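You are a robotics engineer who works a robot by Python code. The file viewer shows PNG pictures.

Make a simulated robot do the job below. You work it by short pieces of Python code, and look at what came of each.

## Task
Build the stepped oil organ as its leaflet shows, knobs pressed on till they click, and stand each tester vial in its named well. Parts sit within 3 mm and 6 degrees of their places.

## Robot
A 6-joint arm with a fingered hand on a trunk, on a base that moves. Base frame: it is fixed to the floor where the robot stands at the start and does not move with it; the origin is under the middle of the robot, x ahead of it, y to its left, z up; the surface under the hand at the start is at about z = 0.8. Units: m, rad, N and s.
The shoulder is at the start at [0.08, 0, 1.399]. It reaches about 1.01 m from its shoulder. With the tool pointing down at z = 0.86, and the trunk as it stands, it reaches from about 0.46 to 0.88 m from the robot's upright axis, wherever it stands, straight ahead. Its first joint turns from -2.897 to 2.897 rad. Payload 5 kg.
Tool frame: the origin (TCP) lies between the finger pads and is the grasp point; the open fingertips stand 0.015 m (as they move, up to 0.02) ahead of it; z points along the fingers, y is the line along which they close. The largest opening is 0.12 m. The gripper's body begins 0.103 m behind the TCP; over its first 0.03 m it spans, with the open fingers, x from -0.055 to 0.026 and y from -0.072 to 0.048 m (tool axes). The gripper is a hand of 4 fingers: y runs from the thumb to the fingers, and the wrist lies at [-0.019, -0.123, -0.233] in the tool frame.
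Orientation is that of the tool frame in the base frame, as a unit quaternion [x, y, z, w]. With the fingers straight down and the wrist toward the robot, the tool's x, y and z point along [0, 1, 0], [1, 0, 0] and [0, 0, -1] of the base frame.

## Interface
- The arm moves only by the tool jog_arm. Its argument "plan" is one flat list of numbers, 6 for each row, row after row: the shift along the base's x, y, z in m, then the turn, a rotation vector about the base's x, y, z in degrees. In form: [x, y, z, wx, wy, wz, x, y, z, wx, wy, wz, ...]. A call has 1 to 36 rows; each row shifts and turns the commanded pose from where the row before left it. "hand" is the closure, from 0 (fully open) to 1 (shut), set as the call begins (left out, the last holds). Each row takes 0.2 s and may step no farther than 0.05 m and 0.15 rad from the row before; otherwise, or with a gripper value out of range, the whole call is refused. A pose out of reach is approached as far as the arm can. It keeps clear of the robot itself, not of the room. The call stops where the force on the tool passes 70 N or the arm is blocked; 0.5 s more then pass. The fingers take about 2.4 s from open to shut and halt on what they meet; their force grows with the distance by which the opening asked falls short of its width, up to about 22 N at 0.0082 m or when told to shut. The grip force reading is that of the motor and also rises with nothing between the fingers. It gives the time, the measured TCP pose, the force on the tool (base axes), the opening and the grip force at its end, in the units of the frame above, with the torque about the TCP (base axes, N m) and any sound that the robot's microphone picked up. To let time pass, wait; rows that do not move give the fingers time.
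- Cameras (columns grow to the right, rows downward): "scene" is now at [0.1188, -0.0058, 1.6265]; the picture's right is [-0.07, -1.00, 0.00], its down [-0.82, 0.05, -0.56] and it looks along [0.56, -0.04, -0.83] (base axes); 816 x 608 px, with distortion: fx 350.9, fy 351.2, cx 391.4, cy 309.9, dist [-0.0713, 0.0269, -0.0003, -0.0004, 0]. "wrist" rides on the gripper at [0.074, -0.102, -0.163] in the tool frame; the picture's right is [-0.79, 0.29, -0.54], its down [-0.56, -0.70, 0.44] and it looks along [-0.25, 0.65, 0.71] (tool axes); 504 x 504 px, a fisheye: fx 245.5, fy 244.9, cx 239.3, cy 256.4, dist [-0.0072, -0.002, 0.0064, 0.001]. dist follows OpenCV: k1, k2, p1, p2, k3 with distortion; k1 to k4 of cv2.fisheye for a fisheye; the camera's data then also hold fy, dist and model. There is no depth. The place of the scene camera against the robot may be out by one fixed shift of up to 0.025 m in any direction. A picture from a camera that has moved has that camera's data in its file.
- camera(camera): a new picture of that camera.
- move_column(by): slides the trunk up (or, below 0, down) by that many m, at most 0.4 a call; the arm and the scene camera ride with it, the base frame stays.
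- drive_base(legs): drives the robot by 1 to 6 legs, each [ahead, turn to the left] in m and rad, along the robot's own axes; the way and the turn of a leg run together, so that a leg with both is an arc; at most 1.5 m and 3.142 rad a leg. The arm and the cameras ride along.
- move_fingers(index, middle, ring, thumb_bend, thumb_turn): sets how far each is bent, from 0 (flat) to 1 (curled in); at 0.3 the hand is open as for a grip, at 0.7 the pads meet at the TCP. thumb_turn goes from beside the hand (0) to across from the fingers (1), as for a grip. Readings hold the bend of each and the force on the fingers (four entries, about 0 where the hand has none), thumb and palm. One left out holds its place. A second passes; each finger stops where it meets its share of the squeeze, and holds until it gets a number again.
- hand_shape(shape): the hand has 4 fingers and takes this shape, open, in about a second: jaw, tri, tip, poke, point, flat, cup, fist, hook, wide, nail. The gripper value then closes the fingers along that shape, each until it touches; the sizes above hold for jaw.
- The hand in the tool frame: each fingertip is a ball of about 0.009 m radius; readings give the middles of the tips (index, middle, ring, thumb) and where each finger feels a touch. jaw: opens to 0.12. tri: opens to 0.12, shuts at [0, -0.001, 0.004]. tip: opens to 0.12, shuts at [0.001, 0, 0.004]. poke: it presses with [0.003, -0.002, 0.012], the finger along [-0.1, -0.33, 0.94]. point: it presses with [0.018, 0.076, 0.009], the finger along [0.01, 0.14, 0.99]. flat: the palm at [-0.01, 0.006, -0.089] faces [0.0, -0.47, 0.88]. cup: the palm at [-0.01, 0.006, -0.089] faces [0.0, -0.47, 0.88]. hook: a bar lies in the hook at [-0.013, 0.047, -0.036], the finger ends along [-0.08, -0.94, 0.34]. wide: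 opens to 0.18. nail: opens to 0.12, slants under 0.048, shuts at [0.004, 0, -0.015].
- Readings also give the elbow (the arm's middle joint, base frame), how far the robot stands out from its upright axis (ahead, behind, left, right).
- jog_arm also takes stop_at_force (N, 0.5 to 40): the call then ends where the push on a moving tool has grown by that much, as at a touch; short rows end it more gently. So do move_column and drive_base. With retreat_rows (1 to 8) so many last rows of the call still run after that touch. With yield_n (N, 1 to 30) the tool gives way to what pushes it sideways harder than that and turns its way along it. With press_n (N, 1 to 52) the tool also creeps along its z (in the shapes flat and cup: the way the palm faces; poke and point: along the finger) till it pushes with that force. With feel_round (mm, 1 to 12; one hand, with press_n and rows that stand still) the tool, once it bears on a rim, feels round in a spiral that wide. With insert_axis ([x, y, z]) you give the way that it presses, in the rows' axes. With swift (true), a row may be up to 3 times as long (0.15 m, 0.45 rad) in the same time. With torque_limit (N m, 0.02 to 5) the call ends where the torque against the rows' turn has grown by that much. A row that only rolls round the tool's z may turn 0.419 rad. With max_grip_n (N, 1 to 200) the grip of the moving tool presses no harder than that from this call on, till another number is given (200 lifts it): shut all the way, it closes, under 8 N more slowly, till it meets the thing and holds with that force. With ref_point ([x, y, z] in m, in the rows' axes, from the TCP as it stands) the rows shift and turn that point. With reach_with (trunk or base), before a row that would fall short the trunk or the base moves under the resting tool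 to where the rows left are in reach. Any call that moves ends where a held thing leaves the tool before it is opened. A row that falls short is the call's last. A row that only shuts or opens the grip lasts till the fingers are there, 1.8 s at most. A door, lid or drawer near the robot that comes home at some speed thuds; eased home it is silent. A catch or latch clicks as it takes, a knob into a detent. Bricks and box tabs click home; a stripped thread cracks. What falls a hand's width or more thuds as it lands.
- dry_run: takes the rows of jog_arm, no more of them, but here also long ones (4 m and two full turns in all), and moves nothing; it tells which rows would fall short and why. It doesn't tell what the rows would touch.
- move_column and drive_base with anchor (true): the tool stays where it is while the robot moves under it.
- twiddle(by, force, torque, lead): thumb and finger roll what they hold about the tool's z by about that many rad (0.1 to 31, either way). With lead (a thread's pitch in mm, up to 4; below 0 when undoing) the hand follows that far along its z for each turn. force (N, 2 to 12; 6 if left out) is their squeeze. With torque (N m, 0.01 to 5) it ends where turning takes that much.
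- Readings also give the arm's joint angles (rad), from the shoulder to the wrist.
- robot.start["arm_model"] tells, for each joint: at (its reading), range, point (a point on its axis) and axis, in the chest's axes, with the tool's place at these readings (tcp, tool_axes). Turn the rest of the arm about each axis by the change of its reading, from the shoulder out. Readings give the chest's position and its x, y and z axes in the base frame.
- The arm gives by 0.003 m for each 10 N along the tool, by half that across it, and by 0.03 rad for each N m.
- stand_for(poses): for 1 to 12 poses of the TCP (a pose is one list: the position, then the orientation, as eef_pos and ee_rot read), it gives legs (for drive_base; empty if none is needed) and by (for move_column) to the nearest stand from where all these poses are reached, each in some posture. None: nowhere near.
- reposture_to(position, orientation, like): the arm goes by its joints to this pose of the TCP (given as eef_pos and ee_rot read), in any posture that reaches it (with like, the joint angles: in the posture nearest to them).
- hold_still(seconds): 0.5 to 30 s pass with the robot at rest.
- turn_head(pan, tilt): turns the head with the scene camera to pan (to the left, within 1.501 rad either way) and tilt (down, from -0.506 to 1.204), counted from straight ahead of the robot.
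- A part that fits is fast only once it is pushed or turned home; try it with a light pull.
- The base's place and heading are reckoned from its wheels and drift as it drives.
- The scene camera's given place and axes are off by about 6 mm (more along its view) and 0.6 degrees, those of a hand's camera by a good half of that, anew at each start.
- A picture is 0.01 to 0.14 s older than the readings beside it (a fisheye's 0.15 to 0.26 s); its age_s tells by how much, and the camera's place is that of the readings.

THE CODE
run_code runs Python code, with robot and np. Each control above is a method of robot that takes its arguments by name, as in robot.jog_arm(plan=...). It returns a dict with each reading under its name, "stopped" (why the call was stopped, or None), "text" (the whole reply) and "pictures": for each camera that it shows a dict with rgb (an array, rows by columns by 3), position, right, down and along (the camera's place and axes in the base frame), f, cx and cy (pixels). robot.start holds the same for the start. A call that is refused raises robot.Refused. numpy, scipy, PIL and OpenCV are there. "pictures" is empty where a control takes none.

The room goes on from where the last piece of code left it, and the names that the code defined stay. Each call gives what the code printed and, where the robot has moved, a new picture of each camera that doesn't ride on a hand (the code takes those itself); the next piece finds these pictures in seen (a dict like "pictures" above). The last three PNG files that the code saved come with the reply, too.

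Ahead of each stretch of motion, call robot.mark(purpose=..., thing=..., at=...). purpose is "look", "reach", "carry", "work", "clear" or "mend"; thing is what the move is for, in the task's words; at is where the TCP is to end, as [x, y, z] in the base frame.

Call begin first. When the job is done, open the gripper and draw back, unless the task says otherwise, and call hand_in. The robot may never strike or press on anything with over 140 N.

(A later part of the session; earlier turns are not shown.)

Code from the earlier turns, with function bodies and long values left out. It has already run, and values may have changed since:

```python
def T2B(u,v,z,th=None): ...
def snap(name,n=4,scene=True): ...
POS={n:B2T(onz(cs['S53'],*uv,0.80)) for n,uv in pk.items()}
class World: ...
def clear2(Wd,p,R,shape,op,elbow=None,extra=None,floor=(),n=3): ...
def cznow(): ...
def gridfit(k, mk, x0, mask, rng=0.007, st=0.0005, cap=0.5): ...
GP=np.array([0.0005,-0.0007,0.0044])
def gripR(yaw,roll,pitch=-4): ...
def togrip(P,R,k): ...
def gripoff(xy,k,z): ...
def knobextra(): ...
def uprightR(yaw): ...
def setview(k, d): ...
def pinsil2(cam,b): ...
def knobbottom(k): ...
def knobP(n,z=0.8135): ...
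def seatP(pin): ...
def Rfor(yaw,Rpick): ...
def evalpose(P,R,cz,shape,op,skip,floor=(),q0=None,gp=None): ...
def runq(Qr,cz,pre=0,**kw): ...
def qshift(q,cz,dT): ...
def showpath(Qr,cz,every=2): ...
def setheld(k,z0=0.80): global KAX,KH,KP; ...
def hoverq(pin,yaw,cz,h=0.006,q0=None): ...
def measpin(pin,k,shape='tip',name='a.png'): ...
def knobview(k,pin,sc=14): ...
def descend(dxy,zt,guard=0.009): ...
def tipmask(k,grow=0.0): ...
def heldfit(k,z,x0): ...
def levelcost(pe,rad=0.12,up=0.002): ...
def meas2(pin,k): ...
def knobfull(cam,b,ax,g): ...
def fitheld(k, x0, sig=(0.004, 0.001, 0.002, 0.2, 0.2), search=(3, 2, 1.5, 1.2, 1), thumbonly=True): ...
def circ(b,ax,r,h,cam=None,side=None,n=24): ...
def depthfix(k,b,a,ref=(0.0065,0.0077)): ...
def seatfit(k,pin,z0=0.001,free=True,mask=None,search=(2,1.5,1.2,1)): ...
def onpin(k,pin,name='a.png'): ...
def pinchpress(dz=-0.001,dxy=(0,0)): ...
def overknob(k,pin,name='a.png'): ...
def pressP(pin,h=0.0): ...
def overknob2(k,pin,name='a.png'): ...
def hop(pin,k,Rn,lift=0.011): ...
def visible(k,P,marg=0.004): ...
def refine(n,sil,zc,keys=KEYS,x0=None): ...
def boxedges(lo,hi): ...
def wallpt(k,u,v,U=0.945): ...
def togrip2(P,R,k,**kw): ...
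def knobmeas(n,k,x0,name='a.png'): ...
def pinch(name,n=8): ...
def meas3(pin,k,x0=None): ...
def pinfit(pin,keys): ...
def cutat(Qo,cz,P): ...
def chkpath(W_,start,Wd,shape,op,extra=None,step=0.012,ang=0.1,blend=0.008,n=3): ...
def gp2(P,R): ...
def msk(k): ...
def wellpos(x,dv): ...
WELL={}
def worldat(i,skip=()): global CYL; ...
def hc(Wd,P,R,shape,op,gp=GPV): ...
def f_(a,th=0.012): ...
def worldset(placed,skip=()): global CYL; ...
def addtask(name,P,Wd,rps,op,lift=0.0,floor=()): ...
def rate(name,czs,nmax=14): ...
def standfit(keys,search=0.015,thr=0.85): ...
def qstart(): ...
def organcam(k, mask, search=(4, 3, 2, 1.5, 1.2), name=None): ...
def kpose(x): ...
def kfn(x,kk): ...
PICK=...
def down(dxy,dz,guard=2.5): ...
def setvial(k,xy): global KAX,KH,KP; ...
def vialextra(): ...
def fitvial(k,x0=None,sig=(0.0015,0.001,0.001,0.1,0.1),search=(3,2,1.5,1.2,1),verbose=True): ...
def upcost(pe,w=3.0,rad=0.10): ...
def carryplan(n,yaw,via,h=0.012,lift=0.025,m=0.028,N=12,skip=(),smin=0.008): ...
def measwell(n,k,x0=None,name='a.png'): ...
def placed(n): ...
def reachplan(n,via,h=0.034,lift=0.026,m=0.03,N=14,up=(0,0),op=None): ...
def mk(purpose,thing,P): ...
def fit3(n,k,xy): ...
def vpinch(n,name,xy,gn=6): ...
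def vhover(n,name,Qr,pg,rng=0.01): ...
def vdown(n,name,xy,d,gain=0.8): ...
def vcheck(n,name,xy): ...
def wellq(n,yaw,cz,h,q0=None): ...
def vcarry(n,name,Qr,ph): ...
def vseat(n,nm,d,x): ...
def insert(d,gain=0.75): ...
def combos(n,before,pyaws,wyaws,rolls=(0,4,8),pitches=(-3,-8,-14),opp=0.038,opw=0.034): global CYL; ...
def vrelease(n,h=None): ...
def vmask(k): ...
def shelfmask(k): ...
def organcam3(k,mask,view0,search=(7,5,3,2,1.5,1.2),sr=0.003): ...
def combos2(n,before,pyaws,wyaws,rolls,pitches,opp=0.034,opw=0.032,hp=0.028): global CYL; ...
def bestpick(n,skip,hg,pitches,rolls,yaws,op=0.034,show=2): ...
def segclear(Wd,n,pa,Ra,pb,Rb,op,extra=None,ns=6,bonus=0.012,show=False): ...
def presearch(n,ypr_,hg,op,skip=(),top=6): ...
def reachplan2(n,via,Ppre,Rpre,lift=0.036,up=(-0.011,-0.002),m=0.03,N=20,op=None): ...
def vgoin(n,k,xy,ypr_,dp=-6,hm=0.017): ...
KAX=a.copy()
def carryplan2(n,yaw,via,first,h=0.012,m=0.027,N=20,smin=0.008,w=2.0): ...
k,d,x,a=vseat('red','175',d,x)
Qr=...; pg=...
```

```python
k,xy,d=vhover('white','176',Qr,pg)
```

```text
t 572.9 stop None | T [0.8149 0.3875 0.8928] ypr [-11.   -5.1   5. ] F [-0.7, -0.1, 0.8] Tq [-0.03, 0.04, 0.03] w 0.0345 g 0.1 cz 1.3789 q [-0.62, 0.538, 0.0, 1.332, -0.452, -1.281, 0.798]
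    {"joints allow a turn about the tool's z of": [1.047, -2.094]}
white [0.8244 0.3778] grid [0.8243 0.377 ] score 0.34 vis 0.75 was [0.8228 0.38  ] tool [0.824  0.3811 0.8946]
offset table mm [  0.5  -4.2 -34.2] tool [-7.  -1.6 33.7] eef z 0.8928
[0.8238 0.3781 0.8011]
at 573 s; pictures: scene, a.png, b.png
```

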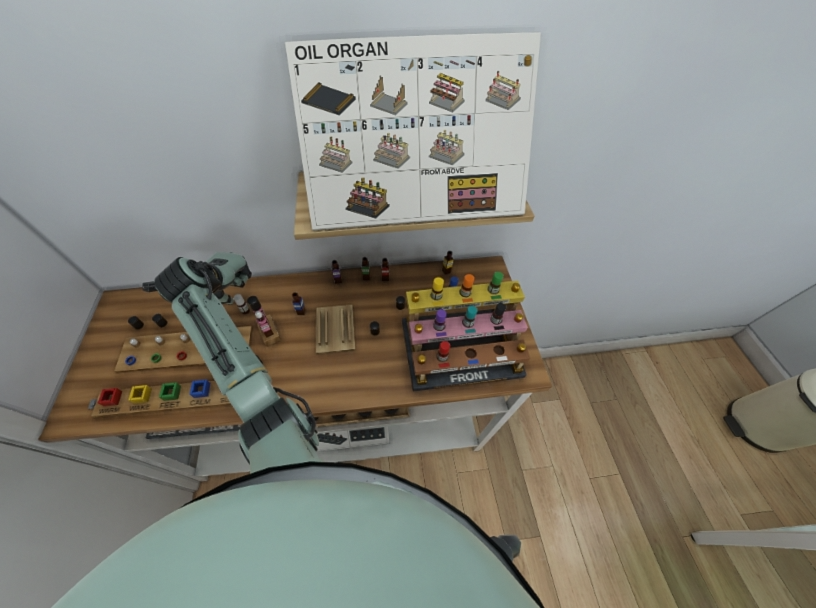

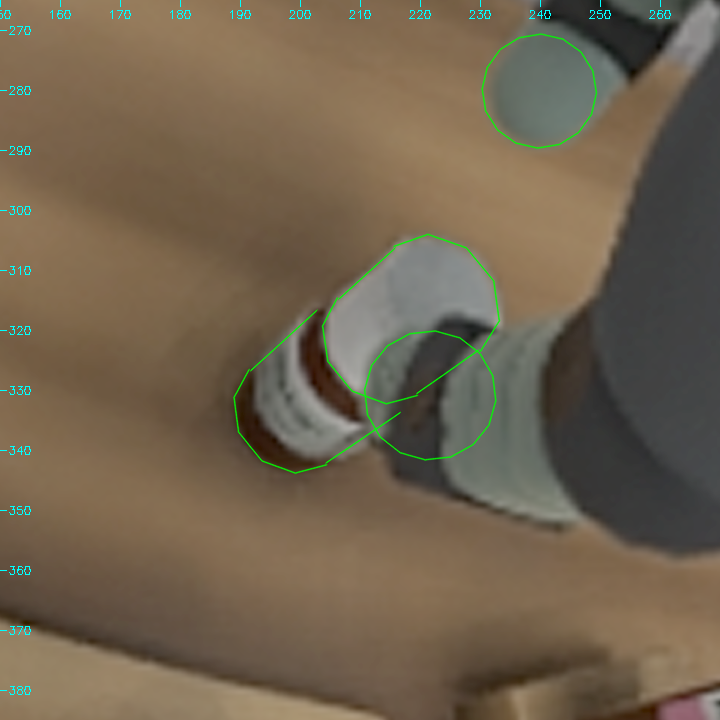

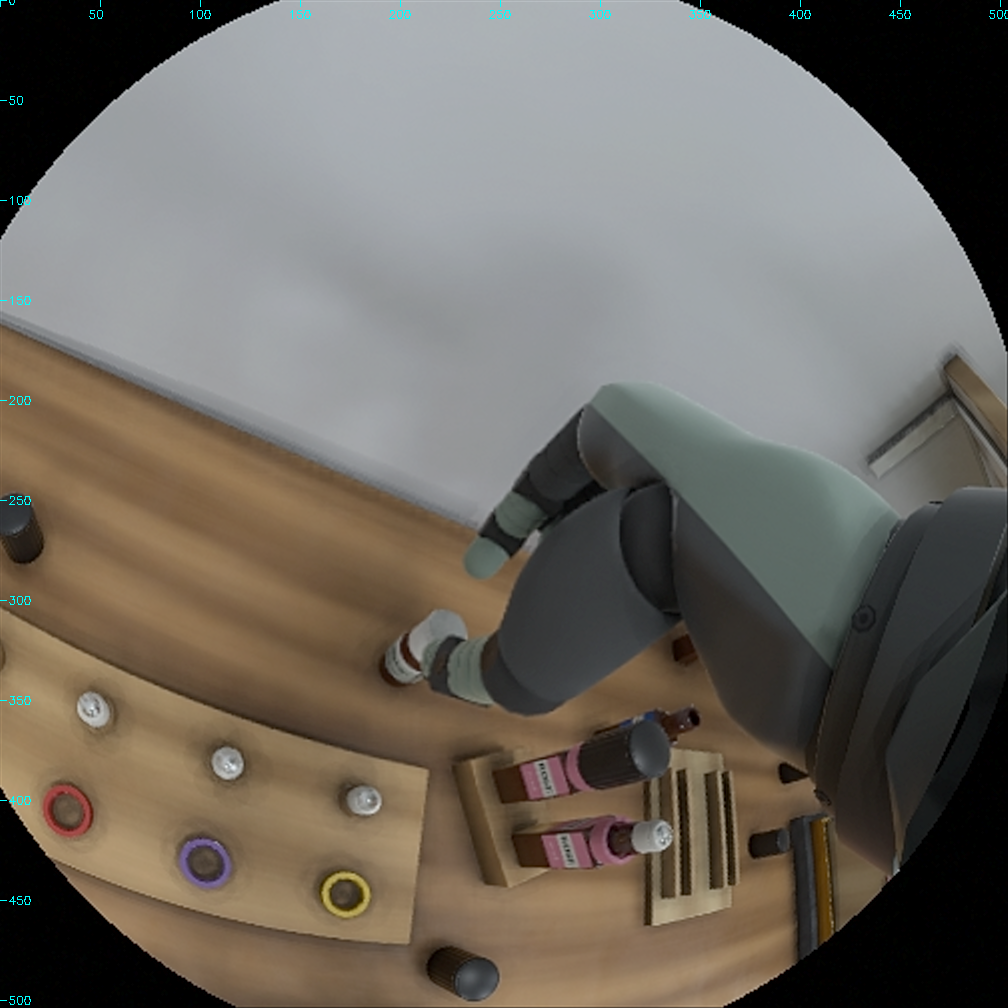

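```python
d[2]+=0.001
k,xy,d,good=vdown('white','177',xy,d,gain=0.8)
if good:
    k,xy=vpinch('white','178',xy);KAX=KAX/np.linalg.norm(KAX)
    BIAS=np.array([0.002,0.0025,0.0])
    Qr,ph=carryplan('white',-89,[((0.78,0.39,0.96),-15),((0.68,0.33,1.0),-28),((0.58,0.08,0.99),-52),((0.525,-0.08,0.99),-68),((0.535,-0.21,0.98),-82)],N=18,h=0.011)
```

```text
t 574.2 stop None | T [0.8142 0.3838 0.861 ] ypr [-11.2  -4.9   4.8] F [0.0, 0.6, -0.3] Tq [-0.01, -0.02, 0.02] w 0.0345 g 0.1 cz 1.3789 q [-0.613, 0.52, 0.0, 1.265, -0.463, -1.203, 0.833]
    {"joints allow a turn about the tool's z of": [1.047, -1.92]}
   now [0.8149 0.3841 0.8616] [-11.2   -5.12   4.95] moved [  0.5  -2.6 -32.8] F_T [-0.1  0.6 -0.3] ff [0.1, 0.1, 0.1, 0.0, 0.1, 0.1]
white [0.8234 0.3796] grid [0.8244 0.3793] score 0.30 vis 0.65 was [0.8244 0.3778] tool [0.8245 0.3784 0.8618]
offset table mm [-1.   0.2 -1.4] tool [-0.1 -1.1  1.3] eef z 0.861
[0.8231 0.3798 0.8006]
horizontal, tool axes [ 0.  -1.  -0.1]
t 575.9 stop None | T [0.8142 0.3839 0.8611] ypr [-11.2  -4.9   4.8] F [-0.2, -0.4, 0.0] Tq [0.01, -0.04, 0.04] w 0.0155 g 5.7 cz 1.3789 q [-0.614, 0.52, 0.0, 1.265, -0.463, -1.203, 0.833]
    {'mean force': [-0.18, 0.22, 0.19], 'touch': [[0.0016, 0.0094, 0.0049], None, None, [0.0019, -0.0116, 0.0036]], "joints allow a turn about the tool's z of": [1.047, -1.92]}
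   now [0.8149 0.3841 0.8618] [-11.19  -5.15   4.98] ff [5.5, 0.1, 0.0, 0.1, 5.6, 0.1] tips [[0.0018, 0.0157, 0.0051], [-0.0108, -0.0044, -0.0632], [-0.0329, -0.008, -0.0734], [-0.0003, -0.0203, 0.003]] bend [0.64, 0.97, 0.99, 0.63, 1.0]
[[0.0016, 0.0094, 0.0049], None, None, [0.0019, -0.0116, 0.0036]]
white [0.8238 0.3797] grid [0.8234 0.3796] score 0.33 vis 0.54 was [0.8234 0.3796] tool [0.8245 0.3785 0.8619]
KP [ 0.0007 -0.0014  0.0041] KAX [ 0.087  0.089 -0.992] KH 0.0578 touch mid [ 0.0018 -0.0011  0.0043]
opt 4.3s 0.564
rows 33 len 0.84 table -4@0%(62) shB 6@100%(62) shP 12@100%(62) red 24@81%(62) pk2 25@31%(62) pk1 26@24%(0) q6 -1.94 q4 1.27
   [0.824 0.378 0.862] [-12.  -5.   5.] tilt nan table -4(62) pk1 27(18) [-0.61  0.52  1.27 -0.46 -1.2   0.83]
   [0.825 0.379 0.873] [-11.  -5.   5.] tilt nan table 8(62) pk1 29(18) [-0.61  0.53  1.29 -0.46 -1.23  0.82]
   [0.817 0.378 0.9  ] [-12.  -5.   5.] tilt nan pk1 33(19) table 35(62) [-0.62  0.52  1.38 -0.46 -1.31  0.8 ]
   [0.775 0.378 0.926] [-14.  -5.   5.] tilt nan pk1 28(22) board 31(62) [-0.67  0.46  1.56 -0.5  -1.45  0.81]
   [0.729 0.365 0.944] [-16.  -5.   5.] tilt nan pk1 27(0) pk2 39(62) [-0.72  0.38  1.74 -0.53 -1.58  0.83]
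   [0.692 0.34  0.953] [-19.  -5.   5.] tilt 0 pk2 25(62) pk1 35(1) [-0.73  0.31  1.89 -0.57 -1.68  0.83]
   [0.663 0.304 0.961] [-23.  -5.   5.] tilt 0 pk2 33(62) pk1 61(1) [-0.73  0.24  2.02 -0.6  -1.76  0.84]
   [0.635 0.238 0.97 ] [-30.  -5.   5.] tilt nan pk2 78(62) rack 97(62) [-0.67  0.15  2.18 -0.65 -1.84  0.83]
   [0.611 0.164 0.976] [-38.  -5.   5.] tilt nan rack 95(62) wshelf 106(35) [-0.56  0.07  2.31 -0.68 -1.89  0.82]
   [0.587 0.091 0.98 ] [-47.  -5.   5.] tilt nan rack 112(62) table 115(62) [-0.42 -0.    2.41 -0.69 -1.92  0.81]
   [0.563 0.017 0.983] [-57.  -5.   5.] tilt nan shP 74(62) pinL1 77(62) [-0.25 -0.05  2.48 -0.7  -1.93  0.8 ]
   [ 0.543 -0.053  0.983] [-68.  -5.   5.] tilt nan pinL1 33(62) shB 41(62) [-0.06 -0.06  2.49 -0.7  -1.94  0.8 ]
   [ 0.532 -0.108  0.981] [-76.  -5.   5.] tilt 0 red 27(62) shB 41(62) [ 0.09 -0.04  2.45 -0.69 -1.93  0.8 ]
   [ 0.536 -0.151  0.978] [-82.  -5.   5.] tilt 0 red 27(62) shB 38(62) [ 0.21  0.01  2.39 -0.68 -1.91  0.81]
   [ 0.555 -0.203  0.973] [-86.  -6.   5.] tilt 0 shB 30(62) shP 40(62) [ 0.32  0.09  2.27 -0.65 -1.85  0.82]
   [ 0.573 -0.241  0.96 ] [-88.  -5.   5.] tilt 0 shB 18(62) shP 21(62) [ 0.39  0.14  2.15 -0.63 -1.79  0.84]
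   [ 0.582 -0.256  0.951] [-89.  -5.   5.] tilt nan shB 8(62) shP 13(62) [ 0.41  0.17  2.09 -0.61 -1.75  0.85]
at 576 s; pictures: scene, a.png, b.png
```

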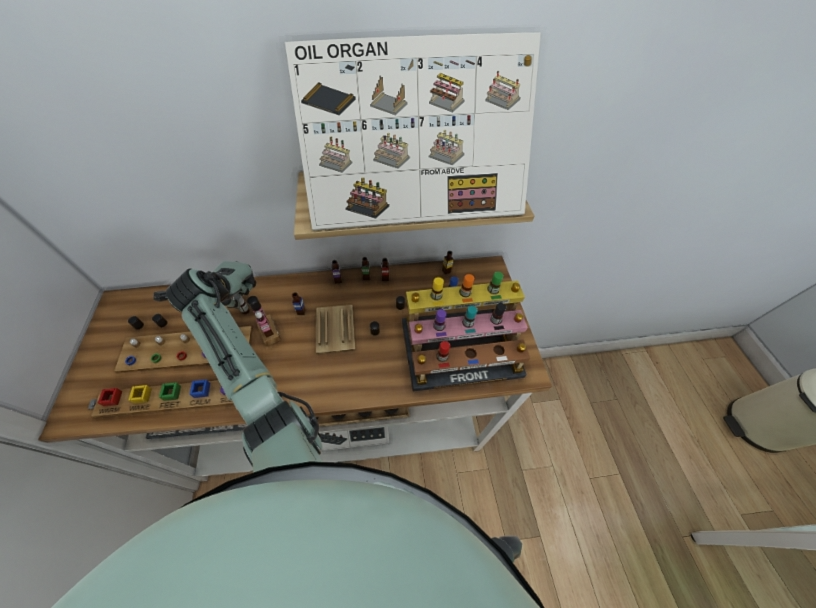

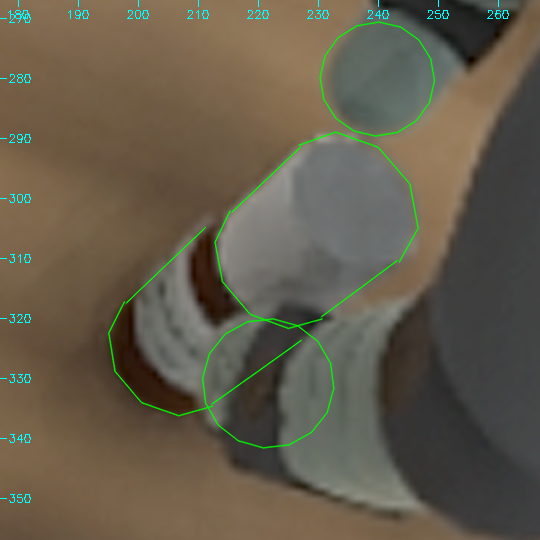

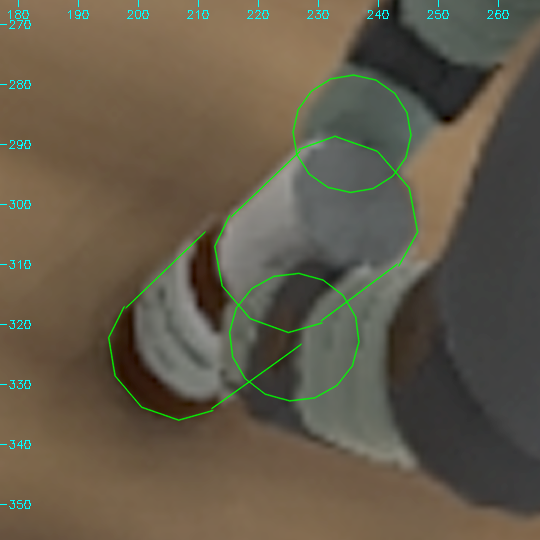

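```python
k,d,x,a=vcarry('white','179',np.vstack([Qr,Qr[-1:]]),ph)
```

```text
t 583.4 stop None | T [ 0.5782 -0.2551  0.9479] ypr [-88.6  -4.9   4.8] F [-0.1, -0.3, 0.2] Tq [0.01, 0.01, 0.01] w 0.0156 g 5.3 cz 1.3807 q [0.417, 0.173, 0.0, 2.075, -0.606, -1.749, 0.848]
    {'mean force': [-0.08, 0.19, -0.66], 'touch': [[0.0017, 0.0088, 0.0055], None, None, [0.0012, -0.0116, 0.0045]], "joints allow a turn about the tool's z of": [0.524, -2.269]}
edgefit n 976 med 0.17 inl 0.9
W179 cam shift [3.6 0.8 1.9] [-0.06 -0.14  0.06]
edgefit n 107 med 0.24 inl 0.87
W179 x [ 0.001  -0.0012  0.0035  0.013   0.0107] axis [-0.008 -0.014  1.   ] tilt 0.9 bottom [ 0.5802 -0.2607  0.8859]
well - vial bottom mm [ 1.6  1.  -9.9] nominal [ 2.6  1.5 -9.3] touch [[0.0017, 0.0088, 0.0055], None, None, [0.0012, -0.0116, 0.0045]]
at 583 s; pictures: scene, a.png
```

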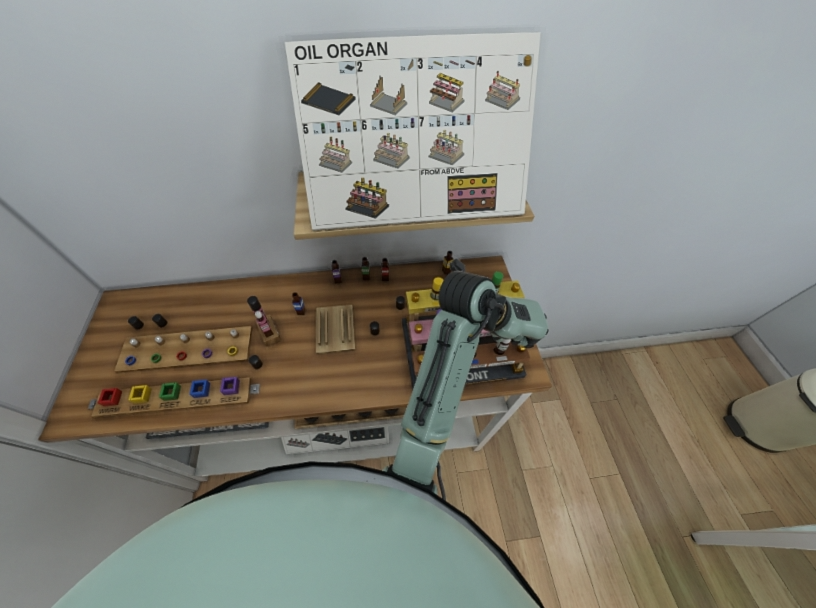

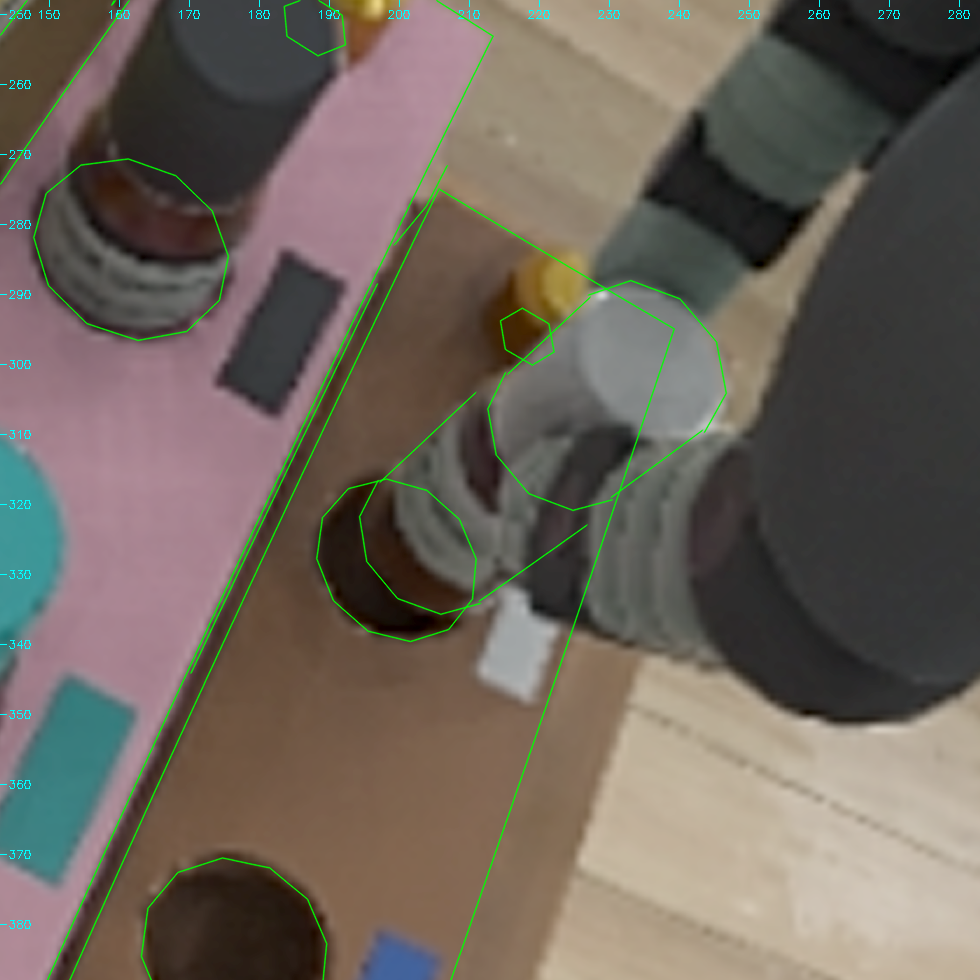

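```python
d[0]+=0.0007
k,d,x,a=vseat('white','180',d,x)
```

```text
t 584.3 stop None | T [ 0.5794 -0.253   0.9437] ypr [-88.5  -4.9   4.8] F [0.2, -0.2, -0.6] Tq [0.02, -0.03, -0.03] w 0.0156 g 6.2 cz 1.3807 q [0.414, 0.168, 0.0, 2.066, -0.607, -1.738, 0.857]
    {'touch': [[0.001, 0.0081, 0.0049], None, None, [0.0012, -0.0113, 0.0046]], "joints allow a turn about the tool's z of": [0.524, -2.269]}
   now [ 0.5794 -0.2533  0.9441] [-88.53  -4.97   4.89] moved [ 0.7  2.9 -4.7] F_T [ 0.2 -0.2 -0.6] ff [5.4, 0.1, 0.1, 0.0, 5.4, 0.0]
edgefit n 944 med 0.16 inl 0.9
W180 cam shift [2. 4. 1.] [-0.35 -0.15  0.14]
edgefit n 111 med 0.25 inl 0.82
W180 x [ 0.0008 -0.001   0.0036  0.0502  0.0952] axis [-0.044 -0.104  0.994] tilt 6.5 bottom [ 0.5841 -0.2551  0.8819]
well - vial bottom mm [-2.3 -4.6 -5.9] nominal [ 0.6  0.6 -4.9] touch [[0.001, 0.0081, 0.0049], None, None, [0.0012, -0.0113, 0.0046]]
at 584 s; pictures: scene, a.png
```

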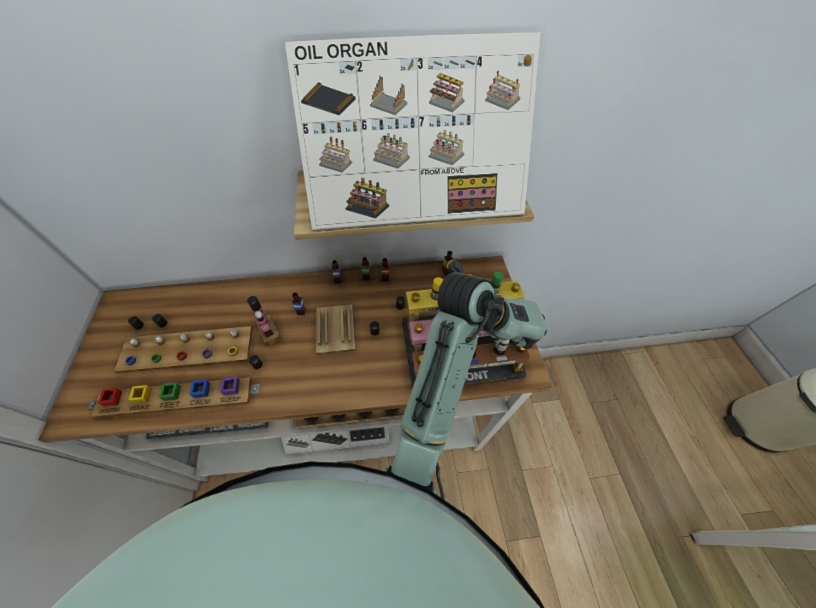

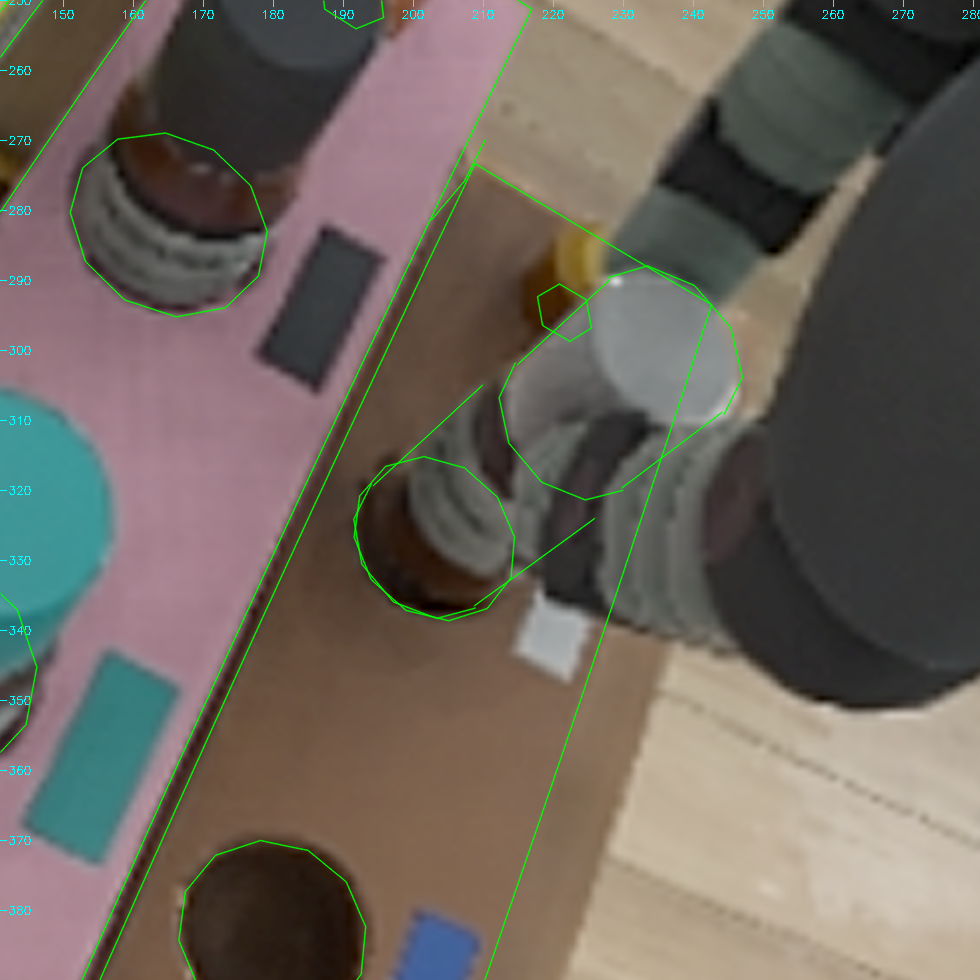

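```python
insert(np.array([-0.0004,0.0001,-0.0055]))
snap('181',scene=False);k='W181';d,x,a=measwell('white',k,None,name='b.png')
```

```text
t 587.2 stop stopped in row 12: the force on the tool changed by as much as was asked; the commanded pose now lies on the row's line, as far along as the tool got | T [ 0.579  -0.2536  0.9267] ypr [-88.5  -5.    4.8] F [1.3, -0.4, 0.6] Tq [-0.01, 0.0, 0.02] w 0.0156 g 5.9 cz 1.3807 q [0.414, 0.143, 0.0, 2.039, -0.602, -1.693, 0.888]
    {'touch': [[0.0014, 0.0088, 0.004], None, None, [0.0018, -0.0121, 0.004]], "joints allow a turn about the tool's z of": [0.524, -2.269], 'stopped in row 12': "the force on the tool changed by as much as was asked; the commanded pose now lies on the row's line, as far along as the tool got"}
   now [ 0.577  -0.2538  0.9259] [-88.47  -4.91   4.64] moved [ -2.4  -0.6 -18.2] F_T [ 1.4 -0.2  0.6] ff [5.7, 0.0, 0.0, 0.0, 5.6, 0.0]
went down 17.0 of 17.5 None
edgefit n 946 med 0.13 inl 0.92
W181 cam shift [1.8 1.8 1.8] [0.05 0.12 0.22]
edgefit n 103 med 0.24 inl 0.84
W181 x [ 0.003  -0.0046 -0.0014 -0.0213 -0.104 ] axis [0.024 0.1   0.995] tilt 5.9 bottom [ 0.5806 -0.262   0.8679]
well - vial bottom mm [1.2 2.3 8. ] nominal [ 1.8  0.1 13.8] touch [[0.0014, 0.0088, 0.004], None, None, [0.0018, -0.0121, 0.004]]
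at 587 s; pictures: scene, b.png
```

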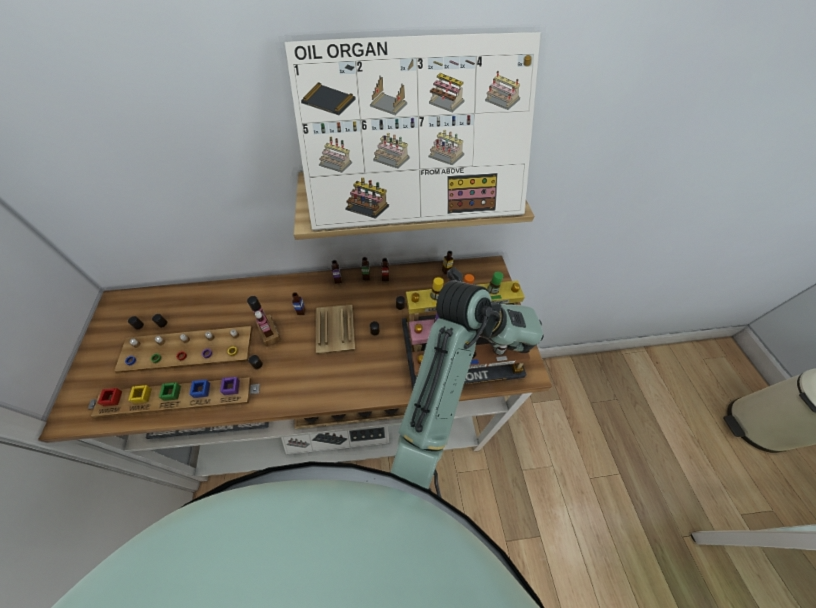

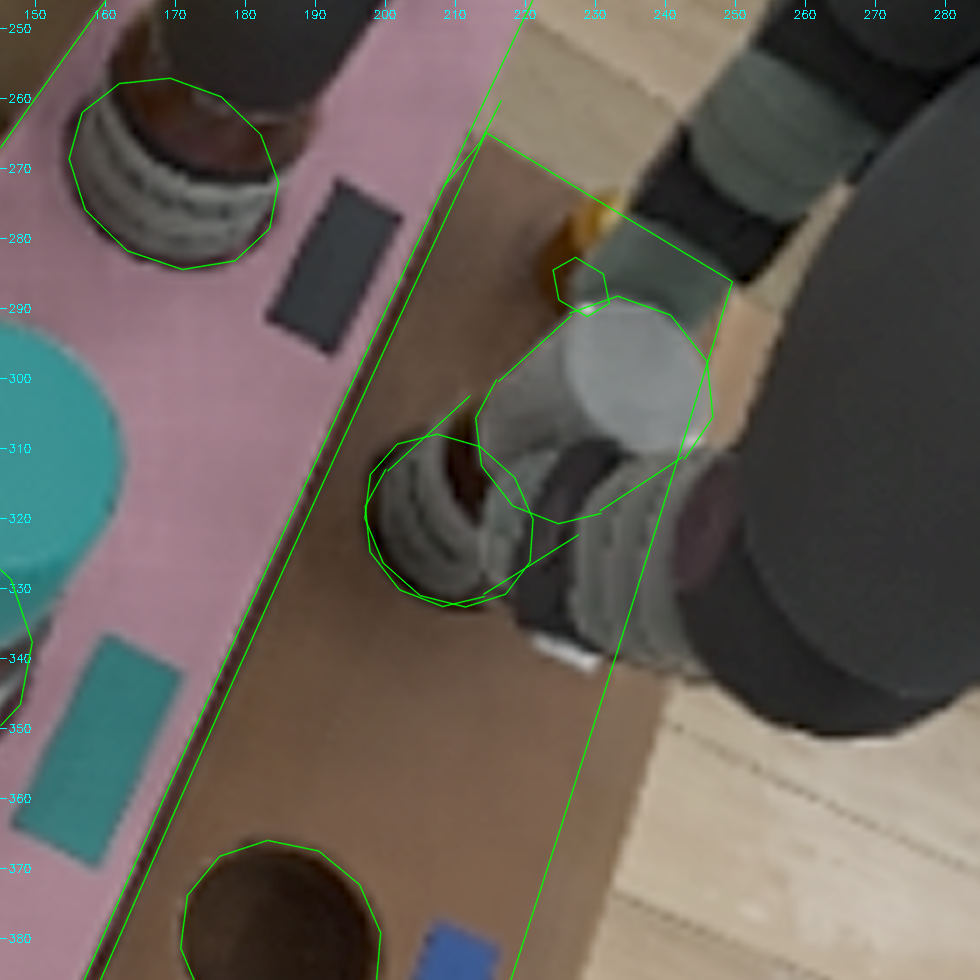

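```python
vrelease('white');cz=cznow()
Wd=World(('blue',))
for hg in (0.053,0.056):
    Pw=T2B(*(np.array(WELL['blue'])+[0,0,hg-0.0135]))
    for ro,pi in ((4,-12),(4,-15),(6,-11)):
        for y in (-85,-75,-70,-65):
            R=gripR(y,ro,pi);print(hg,ro,pi,y,'| shut',clear2(Wd,Pw-R@GP,R,'tip',0.018,n=3)[1],'| open30',clear2(Wd,Pw-R@GP,R,'tip',0.030,n=3)[1])
Pg=T2B(*POS['blue'][:2],0.854)
for ypr_ in ((-90,4,-15),(-85,4,-15),(-80,2,-15),(-90,6,-14)):
    Rg=gripR(*ypr_);yh=T2B(np.cos(np.radians(ypr_[0])),np.sin(np.radians(ypr_[0])),0)
    R=gripR(ypr_[0],ypr_[1],ypr_[2]-10);p=Pg+[0,0,0.028]-yh*0.012-R@GP
    print(ypr_);segclear(World(()),'blue',p,R,Pg-Rg@GP,Rg,0.035,show=True,ns=2)
```

```text
t 588.9 stop None | T [ 0.579  -0.2537  0.9264] ypr [-88.5  -5.    4.8] F [1.0, -0.1, -0.8] Tq [0.03, -0.02, 0.03] w 0.0368 g 0.1 cz 1.3807 q [0.414, 0.143, 0.0, 2.039, -0.602, -1.693, 0.888]
    {'mean force': [-0.03, -0.07, 0.38], "joints allow a turn about the tool's z of": [0.524, -2.269]}
   now [ 0.577  -0.2539  0.9257] [-88.47  -4.91   4.63] ff [0.1, 0.0, 0.0, 0.0, 0.1, 0.1] tips [[0.0014, 0.0272, 0.0057], [-0.0119, -0.0032, -0.0575], [-0.0328, -0.0086, -0.0668], [0.0003, -0.0276, 0.003]] bend [0.57, 0.94, 0.95, 0.58, 1.0]
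0.053 4 -12 -85 | shut red 8(30) shP 16(0) white 19(2) | open30 red 5(30) white 15(2) shP 16(0)
0.053 4 -12 -75 | shut red 11(30) shP 13(0) white 21(2) | open30 red 8(30) shP 12(0) white 18(2)
0.053 4 -12 -70 | shut shP 12(0) red 13(30) white 23(2) | open30 shP 10(0) red 10(30) white 19(2)
0.053 4 -12 -65 | shut shP 10(0) red 16(30) white 24(2) | open30 shP 8(0) red 13(30) white 21(2)
0.053 4 -15 -85 | shut red 6(30) shP 16(0) white 21(2) | open30 red 2(30) shP 16(0) white 17(2)
0.053 4 -15 -75 | shut red 9(30) shP 13(0) white 23(2) | open30 red 6(30) shP 12(0) white 19(2)
0.053 4 -15 -70 | shut red 11(30) shP 12(0) white 24(2) | open30 red 8(30) shP 10(0) white 21(2)
0.053 4 -15 -65 | shut shP 10(0) red 14(30) white 26(2) | open30 shP 8(0) red 12(30) white 23(2)
0.053 6 -11 -85 | shut red 9(30) shP 16(0) white 19(2) | open30 red 6(30) white 14(2) shP 16(0)
0.053 6 -11 -75 | shut red 12(30) shP 13(0) white 20(2) | open30 red 9(30) shP 12(0) white 17(2)
0.053 6 -11 -70 | shut shP 12(0) red 15(30) white 22(2) | open30 shP 10(0) red 12(30) white 18(2)
0.053 6 -11 -65 | shut shP 10(0) red 17(30) white 24(2) | open30 shP 8(0) red 15(29) white 21(2)
0.056 4 -12 -85 | shut red 10(30) shP 17(0) white 20(2) | open30 red 6(29) shP 17(0) white 17(2)
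0.056 4 -12 -75 | shut red 13(30) shP 14(0) white 22(2) | open30 red 9(29) shP 13(0) white 19(2)
0.056 4 -12 -70 | shut shP 12(0) red 15(30) white 24(2) | open30 shP 11(0) red 12(29) white 21(2)
0.056 4 -12 -65 | shut shP 11(0) red 17(30) white 25(2) | open30 shP 9(0) red 14(29) white 23(2)
0.056 4 -15 -85 | shut red 8(30) shP 17(0) white 22(2) | open30 red 4(30) shP 17(0) white 19(2)
0.056 4 -15 -75 | shut red 10(30) shP 14(0) white 24(2) | open30 red 7(30) shP 13(0) white 21(2)
0.056 4 -15 -70 | shut shP 12(0) red 13(30) white 25(2) | open30 red 10(30) shP 11(0) white 22(2)
0.056 4 -15 -65 | shut shP 11(0) red 15(30) white 27(2) | open30 shP 9(0) red 13(30) white 24(1)
0.056 6 -11 -85 | shut red 11(30) shP 17(0) white 20(2) | open30 red 7(29) white 16(2) shP 16(0)
0.056 6 -11 -75 | shut shP 14(0) red 14(30) white 21(2) | open30 red 10(29) shP 12(0) white 18(2)
0.056 6 -11 -70 | shut shP 12(0) red 16(30) white 23(2) | open30 shP 10(0) red 12(29) white 20(2)
0.056 6 -11 -65 | shut shP 11(0) red 19(29) white 25(2) | open30 shP 9(0) red 15(29) white 22(2)
(-90, 4, -15)
   t0.0 [ 0.811 -0.192  0.886] [-88. -25.   4.] blue 17(27) wshelf 30(50) shY 32(37) yellow 37(43) [ 0.02  0.56  1.09 -1.07 -1.48  1.51] 
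   t1.0 [ 0.811 -0.205  0.858] [-89. -15.   4.] blue 5(27) wshelf 24(50) shY 26(37) orange 36(40) [ 0.1   0.57  1.09 -0.89 -1.45  1.45] 
(-85, 4, -15)
   t0.0 [ 0.81  -0.192  0.886] [-83. -25.   4.] blue 17(27) yellow 29(46) wshelf 30(50) shY 30(37) [ 0.03  0.5   1.19 -1.05 -1.42  1.42] 
   t1.0 [ 0.811 -0.205  0.858] [-84. -15.   4.] blue 5(27) wshelf 24(50) shY 24(43) yellow 34(46) [ 0.11  0.53  1.16 -0.87 -1.4   1.36] 
(-80, 2, -15)
   t0.0 [ 0.809 -0.192  0.886] [-79. -25.   2.] blue 17(27) yellow 25(46) wshelf 29(50) shY 30(47) [ 0.04  0.47  1.24 -1.03 -1.38  1.34] 
   t1.0 [ 0.811 -0.205  0.858] [-79. -15.   2.] blue 5(27) wshelf 23(50) shY 26(43) yellow 32(48) [ 0.11  0.51  1.2  -0.85 -1.36  1.27] 
(-90, 6, -14)
   t0.0 [ 0.811 -0.192  0.886] [-88. -24.   5.] blue 17(27) wshelf 28(50) shY 29(37) yellow 33(46) [ 0.03  0.53  1.14 -1.05 -1.46  1.5 ] 
   t1.0 [ 0.811 -0.205  0.858] [-89. -14.   6.] blue 5(27) shY 22(40) wshelf 22(50) orange 32(40) [ 0.1   0.55  1.13 -0.86 -1.43  1.45]
at 589 s; pictures: scene
```

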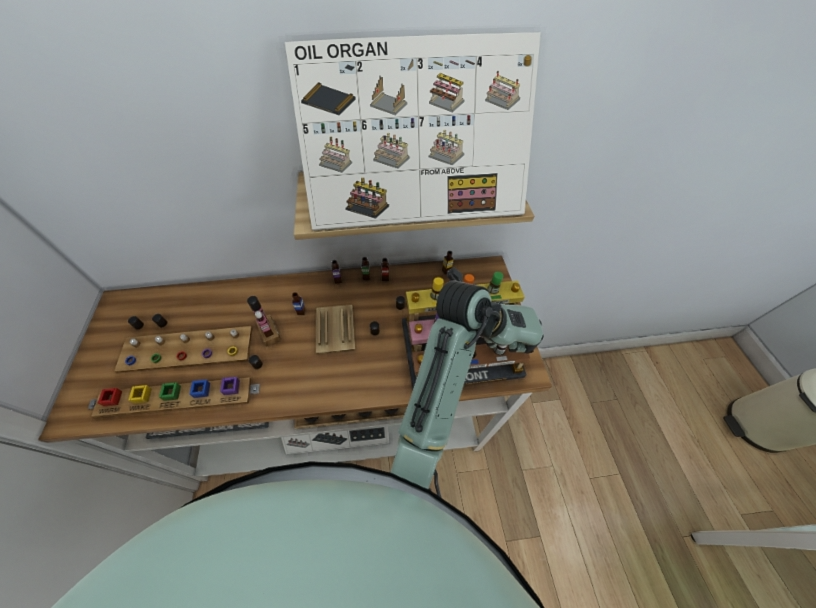

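```python
HG=0.055;PICK['blue']=(-89,5,-14.5);Rg=gripR(*PICK['blue']);yh=T2B(np.cos(np.radians(-89)),np.sin(np.radians(-89)),0)
Pg=T2B(*(POS['blue'][:2]+[0.002,0]),0.80+HG)
Rpre=gripR(-89,5,-24.5);Ppre=Pg+[0,0,0.029]-yh*0.012
Qr=reachplan2('blue',[((0.56,-0.15,0.99),(-80,5,-8)),((0.61,-0.02,1.0),(-70,5,-14)),((0.70,0.02,0.97),(-65,5,-24)),((0.79,-0.02,0.93),(-68,5,-28)),((0.82,-0.11,0.90),(-80,5,-27))],Ppre,Rpre,up=(-0.011,0),N=24)
```

```text
opt 7.8s 0.192
rows 25 len 0.56 white 6@1%(27) shP 17@0%(0) blue 17@100%(27) pinR1 24@0%(0) wshelf 27@100%(50) chR2 28@0%(0) q6 -1.83 q4 1.13
   [ 0.582 -0.259  0.926] [-89.  -5.   5.] white 7(0) shP 17(0) pinR1 24(0) [ 0.42  0.14  2.03 -0.6  -1.69  0.88]
   [ 0.579 -0.261  0.937] [-89.  -5.   4.] white 6(27) shP 24(0) pinR1 33(0) [ 0.42  0.16  2.06 -0.6  -1.72  0.86]
   [ 0.574 -0.261  0.954] [-89.  -5.   4.] white 17(27) shP 39(27) pinR2 48(0) [ 0.43  0.17  2.1  -0.6  -1.76  0.82]
   [ 0.579 -0.226  0.975] [-86.  -7.   5.] white 35(0) black 38(0) teal 42(28) [ 0.34  0.15  2.18 -0.66 -1.8   0.82]
   [ 0.594 -0.168  0.995] [-81. -11.   6.] teal 29(0) purple 35(27) red 49(27) [ 0.16  0.12  2.26 -0.76 -1.83  0.83]
   [ 0.613 -0.121  1.008] [-77. -14.   7.] purple 32(27) teal 45(0) pinL2 59(27) [ 0.01  0.11  2.27 -0.85 -1.82  0.87]
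   [ 0.646 -0.072  1.014] [-72. -20.   7.] yellow 30(0) purple 42(0) shY 44(27) [-0.16  0.12  2.21 -0.97 -1.77  0.94]
   [ 0.69  -0.042  1.008] [-68. -27.   7.] pinL3 31(0) yellow 37(1) shY 41(27) [-0.26  0.15  2.06 -1.07 -1.66  1.03]
   [ 0.733 -0.037  0.981] [-66. -32.   5.] wshelf 30(35) shY 31(27) pinL3 37(0) [-0.28  0.19  1.86 -1.14 -1.55  1.13]
   [ 0.772 -0.063  0.96 ] [-68. -35.   3.] pinL3 30(20) shY 32(20) yellow 33(22) [-0.22  0.27  1.65 -1.19 -1.47  1.21]
   [ 0.796 -0.103  0.935] [-72. -35.   1.] wshelf 30(50) shY 31(19) yellow 34(37) [-0.15  0.35  1.46 -1.21 -1.43  1.29]
   [ 0.808 -0.147  0.909] [-78. -31.   2.] yellow 30(40) wshelf 30(50) shY 37(23) [-0.06  0.44  1.29 -1.16 -1.43  1.39]
   [ 0.813 -0.186  0.891] [-86. -26.   4.] blue 23(0) wshelf 28(50) yellow 34(43) [ 0.02  0.52  1.16 -1.07 -1.46  1.47]
at 589 s; pictures: none, as the robot has not moved
```

```python
k,xy,d=vhover('blue','182',np.vstack([Qr,Qr[-1:]]),Pg-Rg@GP)
```

```text
t 594.5 stop None | T [ 0.8091 -0.1816  0.8886] ypr [-86.2 -24.6   4.7] F [-0.1, 0.7, -0.1] Tq [0.01, 0.0, 0.01] w 0.0368 g 0.1 cz 1.3807 q [0.024, 0.536, 0.0, 1.141, -1.059, -1.464, 1.482]
    {'mean force': [-0.3, -0.31, 0.31], "joints allow a turn about the tool's z of": [0.698, -3.491]}
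blue [ 0.8141 -0.2061] grid [ 0.8137 -0.2055] score 0.35 vis 0.83 was [ 0.8122 -0.205 ] tool [ 0.8135 -0.1921  0.8899]
offset table mm [ -0.3 -12.8 -30.6] tool [-3.6 -1.2 33. ] eef z 0.8886
[ 0.8145 -0.2048  0.8012]
at 595 s; pictures: scene, a.png, b.png
```

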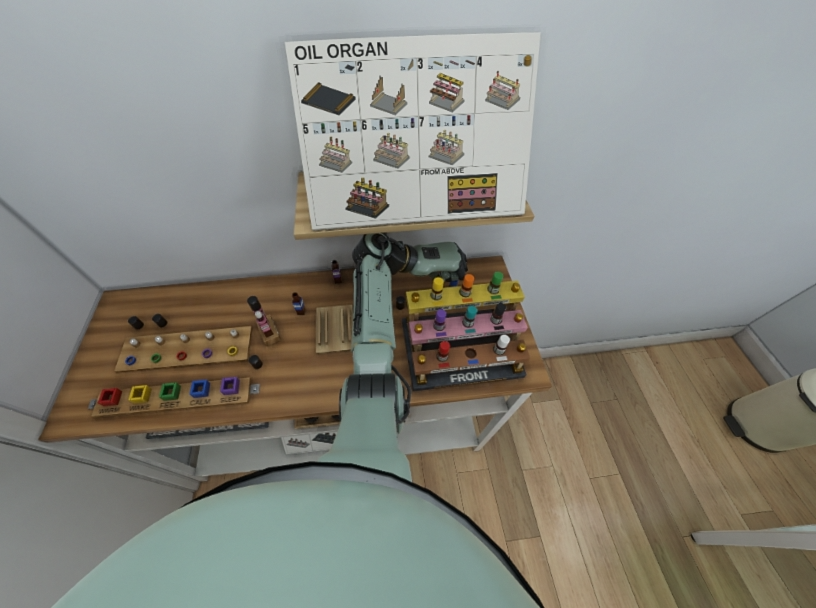

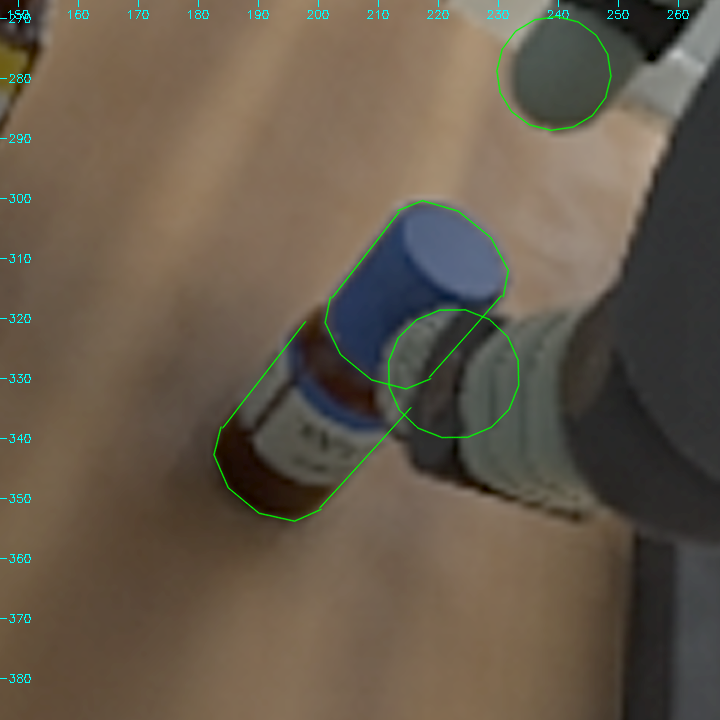

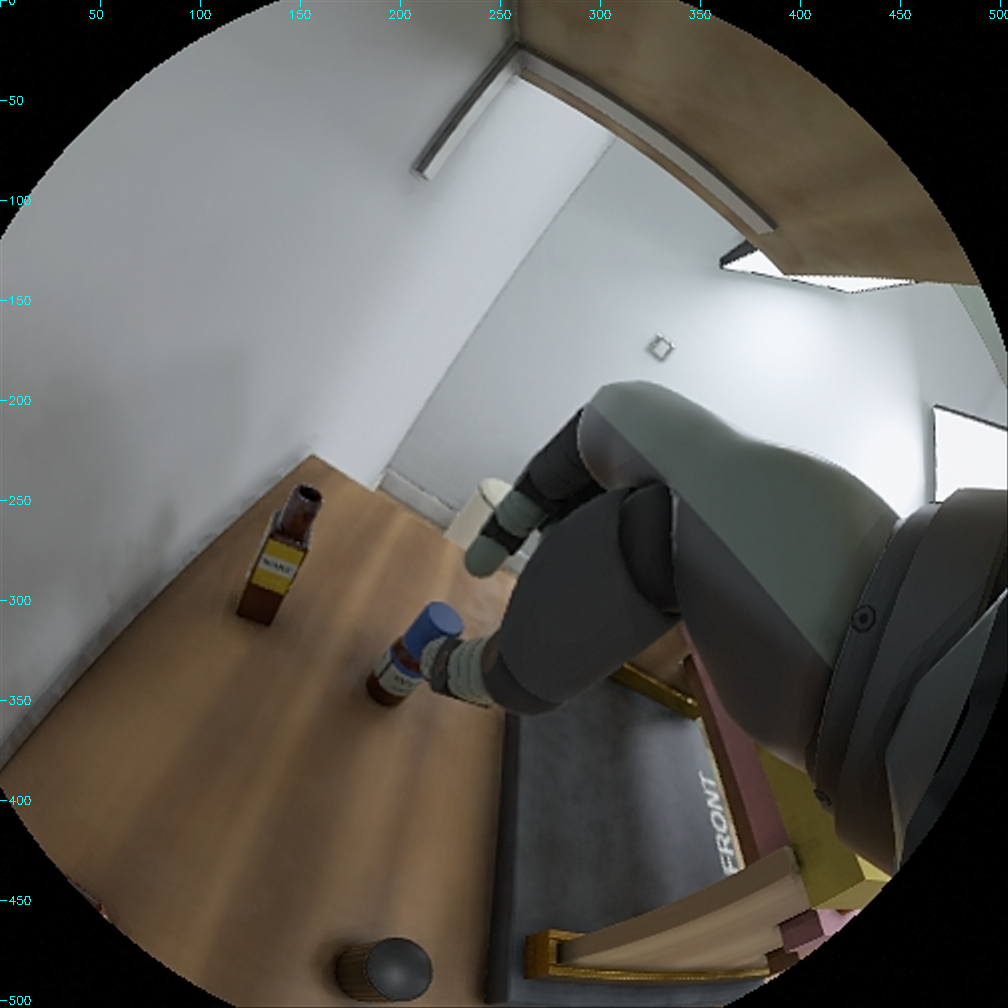

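```python
if vgoin('blue',k,xy+np.array([0,0.0005]),PICK['blue']):
    k,xy,d,good=vcheck('blue','183',xy)
```

```text
t0.0 [ 0.814 -0.192  0.89 ] [-87. -25.   5.] blue 20(27) wshelf 26(50) shY 34(37) yellow 35(46) [ 0.03  0.54  1.14 -1.06 -1.46  1.48] 
   t0.5 [ 0.813 -0.198  0.883] [-87. -23.   5.] blue 13(27) wshelf 25(50) shY 31(37) yellow 34(46) [ 0.05  0.54  1.13 -1.02 -1.45  1.47] 
   t1.0 [ 0.813 -0.205  0.876] [-87. -21.   5.] blue 6(27) wshelf 25(50) shY 28(37) yellow 35(46) [ 0.07  0.55  1.13 -0.98 -1.44  1.46] 
   t0.0 [ 0.813 -0.205  0.876] [-87. -21.   5.] blue 6(27) wshelf 25(50) shY 28(37) yellow 35(46) [ 0.07  0.55  1.13 -0.98 -1.44  1.46] 
   t0.5 [ 0.813 -0.205  0.868] [-87. -18.   5.] blue 7(27) wshelf 23(50) shY 27(37) yellow 36(46) [ 0.09  0.55  1.12 -0.93 -1.43  1.45] 
   t1.0 [ 0.813 -0.205  0.859] [-88. -15.   5.] blue 7(27) wshelf 22(50) shY 26(40) orange 36(40) [ 0.1   0.56  1.12 -0.87 -1.43  1.43] 
t 596.2 stop None | T [ 0.8091 -0.1977  0.8566] ypr [-87.7 -14.5   5.1] F [0.2, 0.2, 0.4] Tq [0.01, 0.01, 0.03] w 0.0368 g 0.1 cz 1.3807 q [0.099, 0.557, 0.0, 1.114, -0.873, -1.435, 1.445]
    {'mean force': [-0.06, 0.36, -0.5], "joints allow a turn about the tool's z of": [0.698, -2.967]}
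   now [ 0.8083 -0.1974  0.8578] [-87.75 -14.58   5.03] err mm [-0.5  0.6 -1. ] rows 8
blue [ 0.8133 -0.2043] grid [ 0.8136 -0.2046] score 0.34 vis 0.63 was [ 0.8141 -0.2061] tool [ 0.8127 -0.2046  0.8582]
offset table mm [-0.3  0.8  1.2] tool [-0.1 -0.4 -1.4] eef z 0.8566
[ 0.8136 -0.2034  0.8011]
horizontal, tool axes [-0.2 -0.7 -0.2]
at 596 s; pictures: scene, a.png
```

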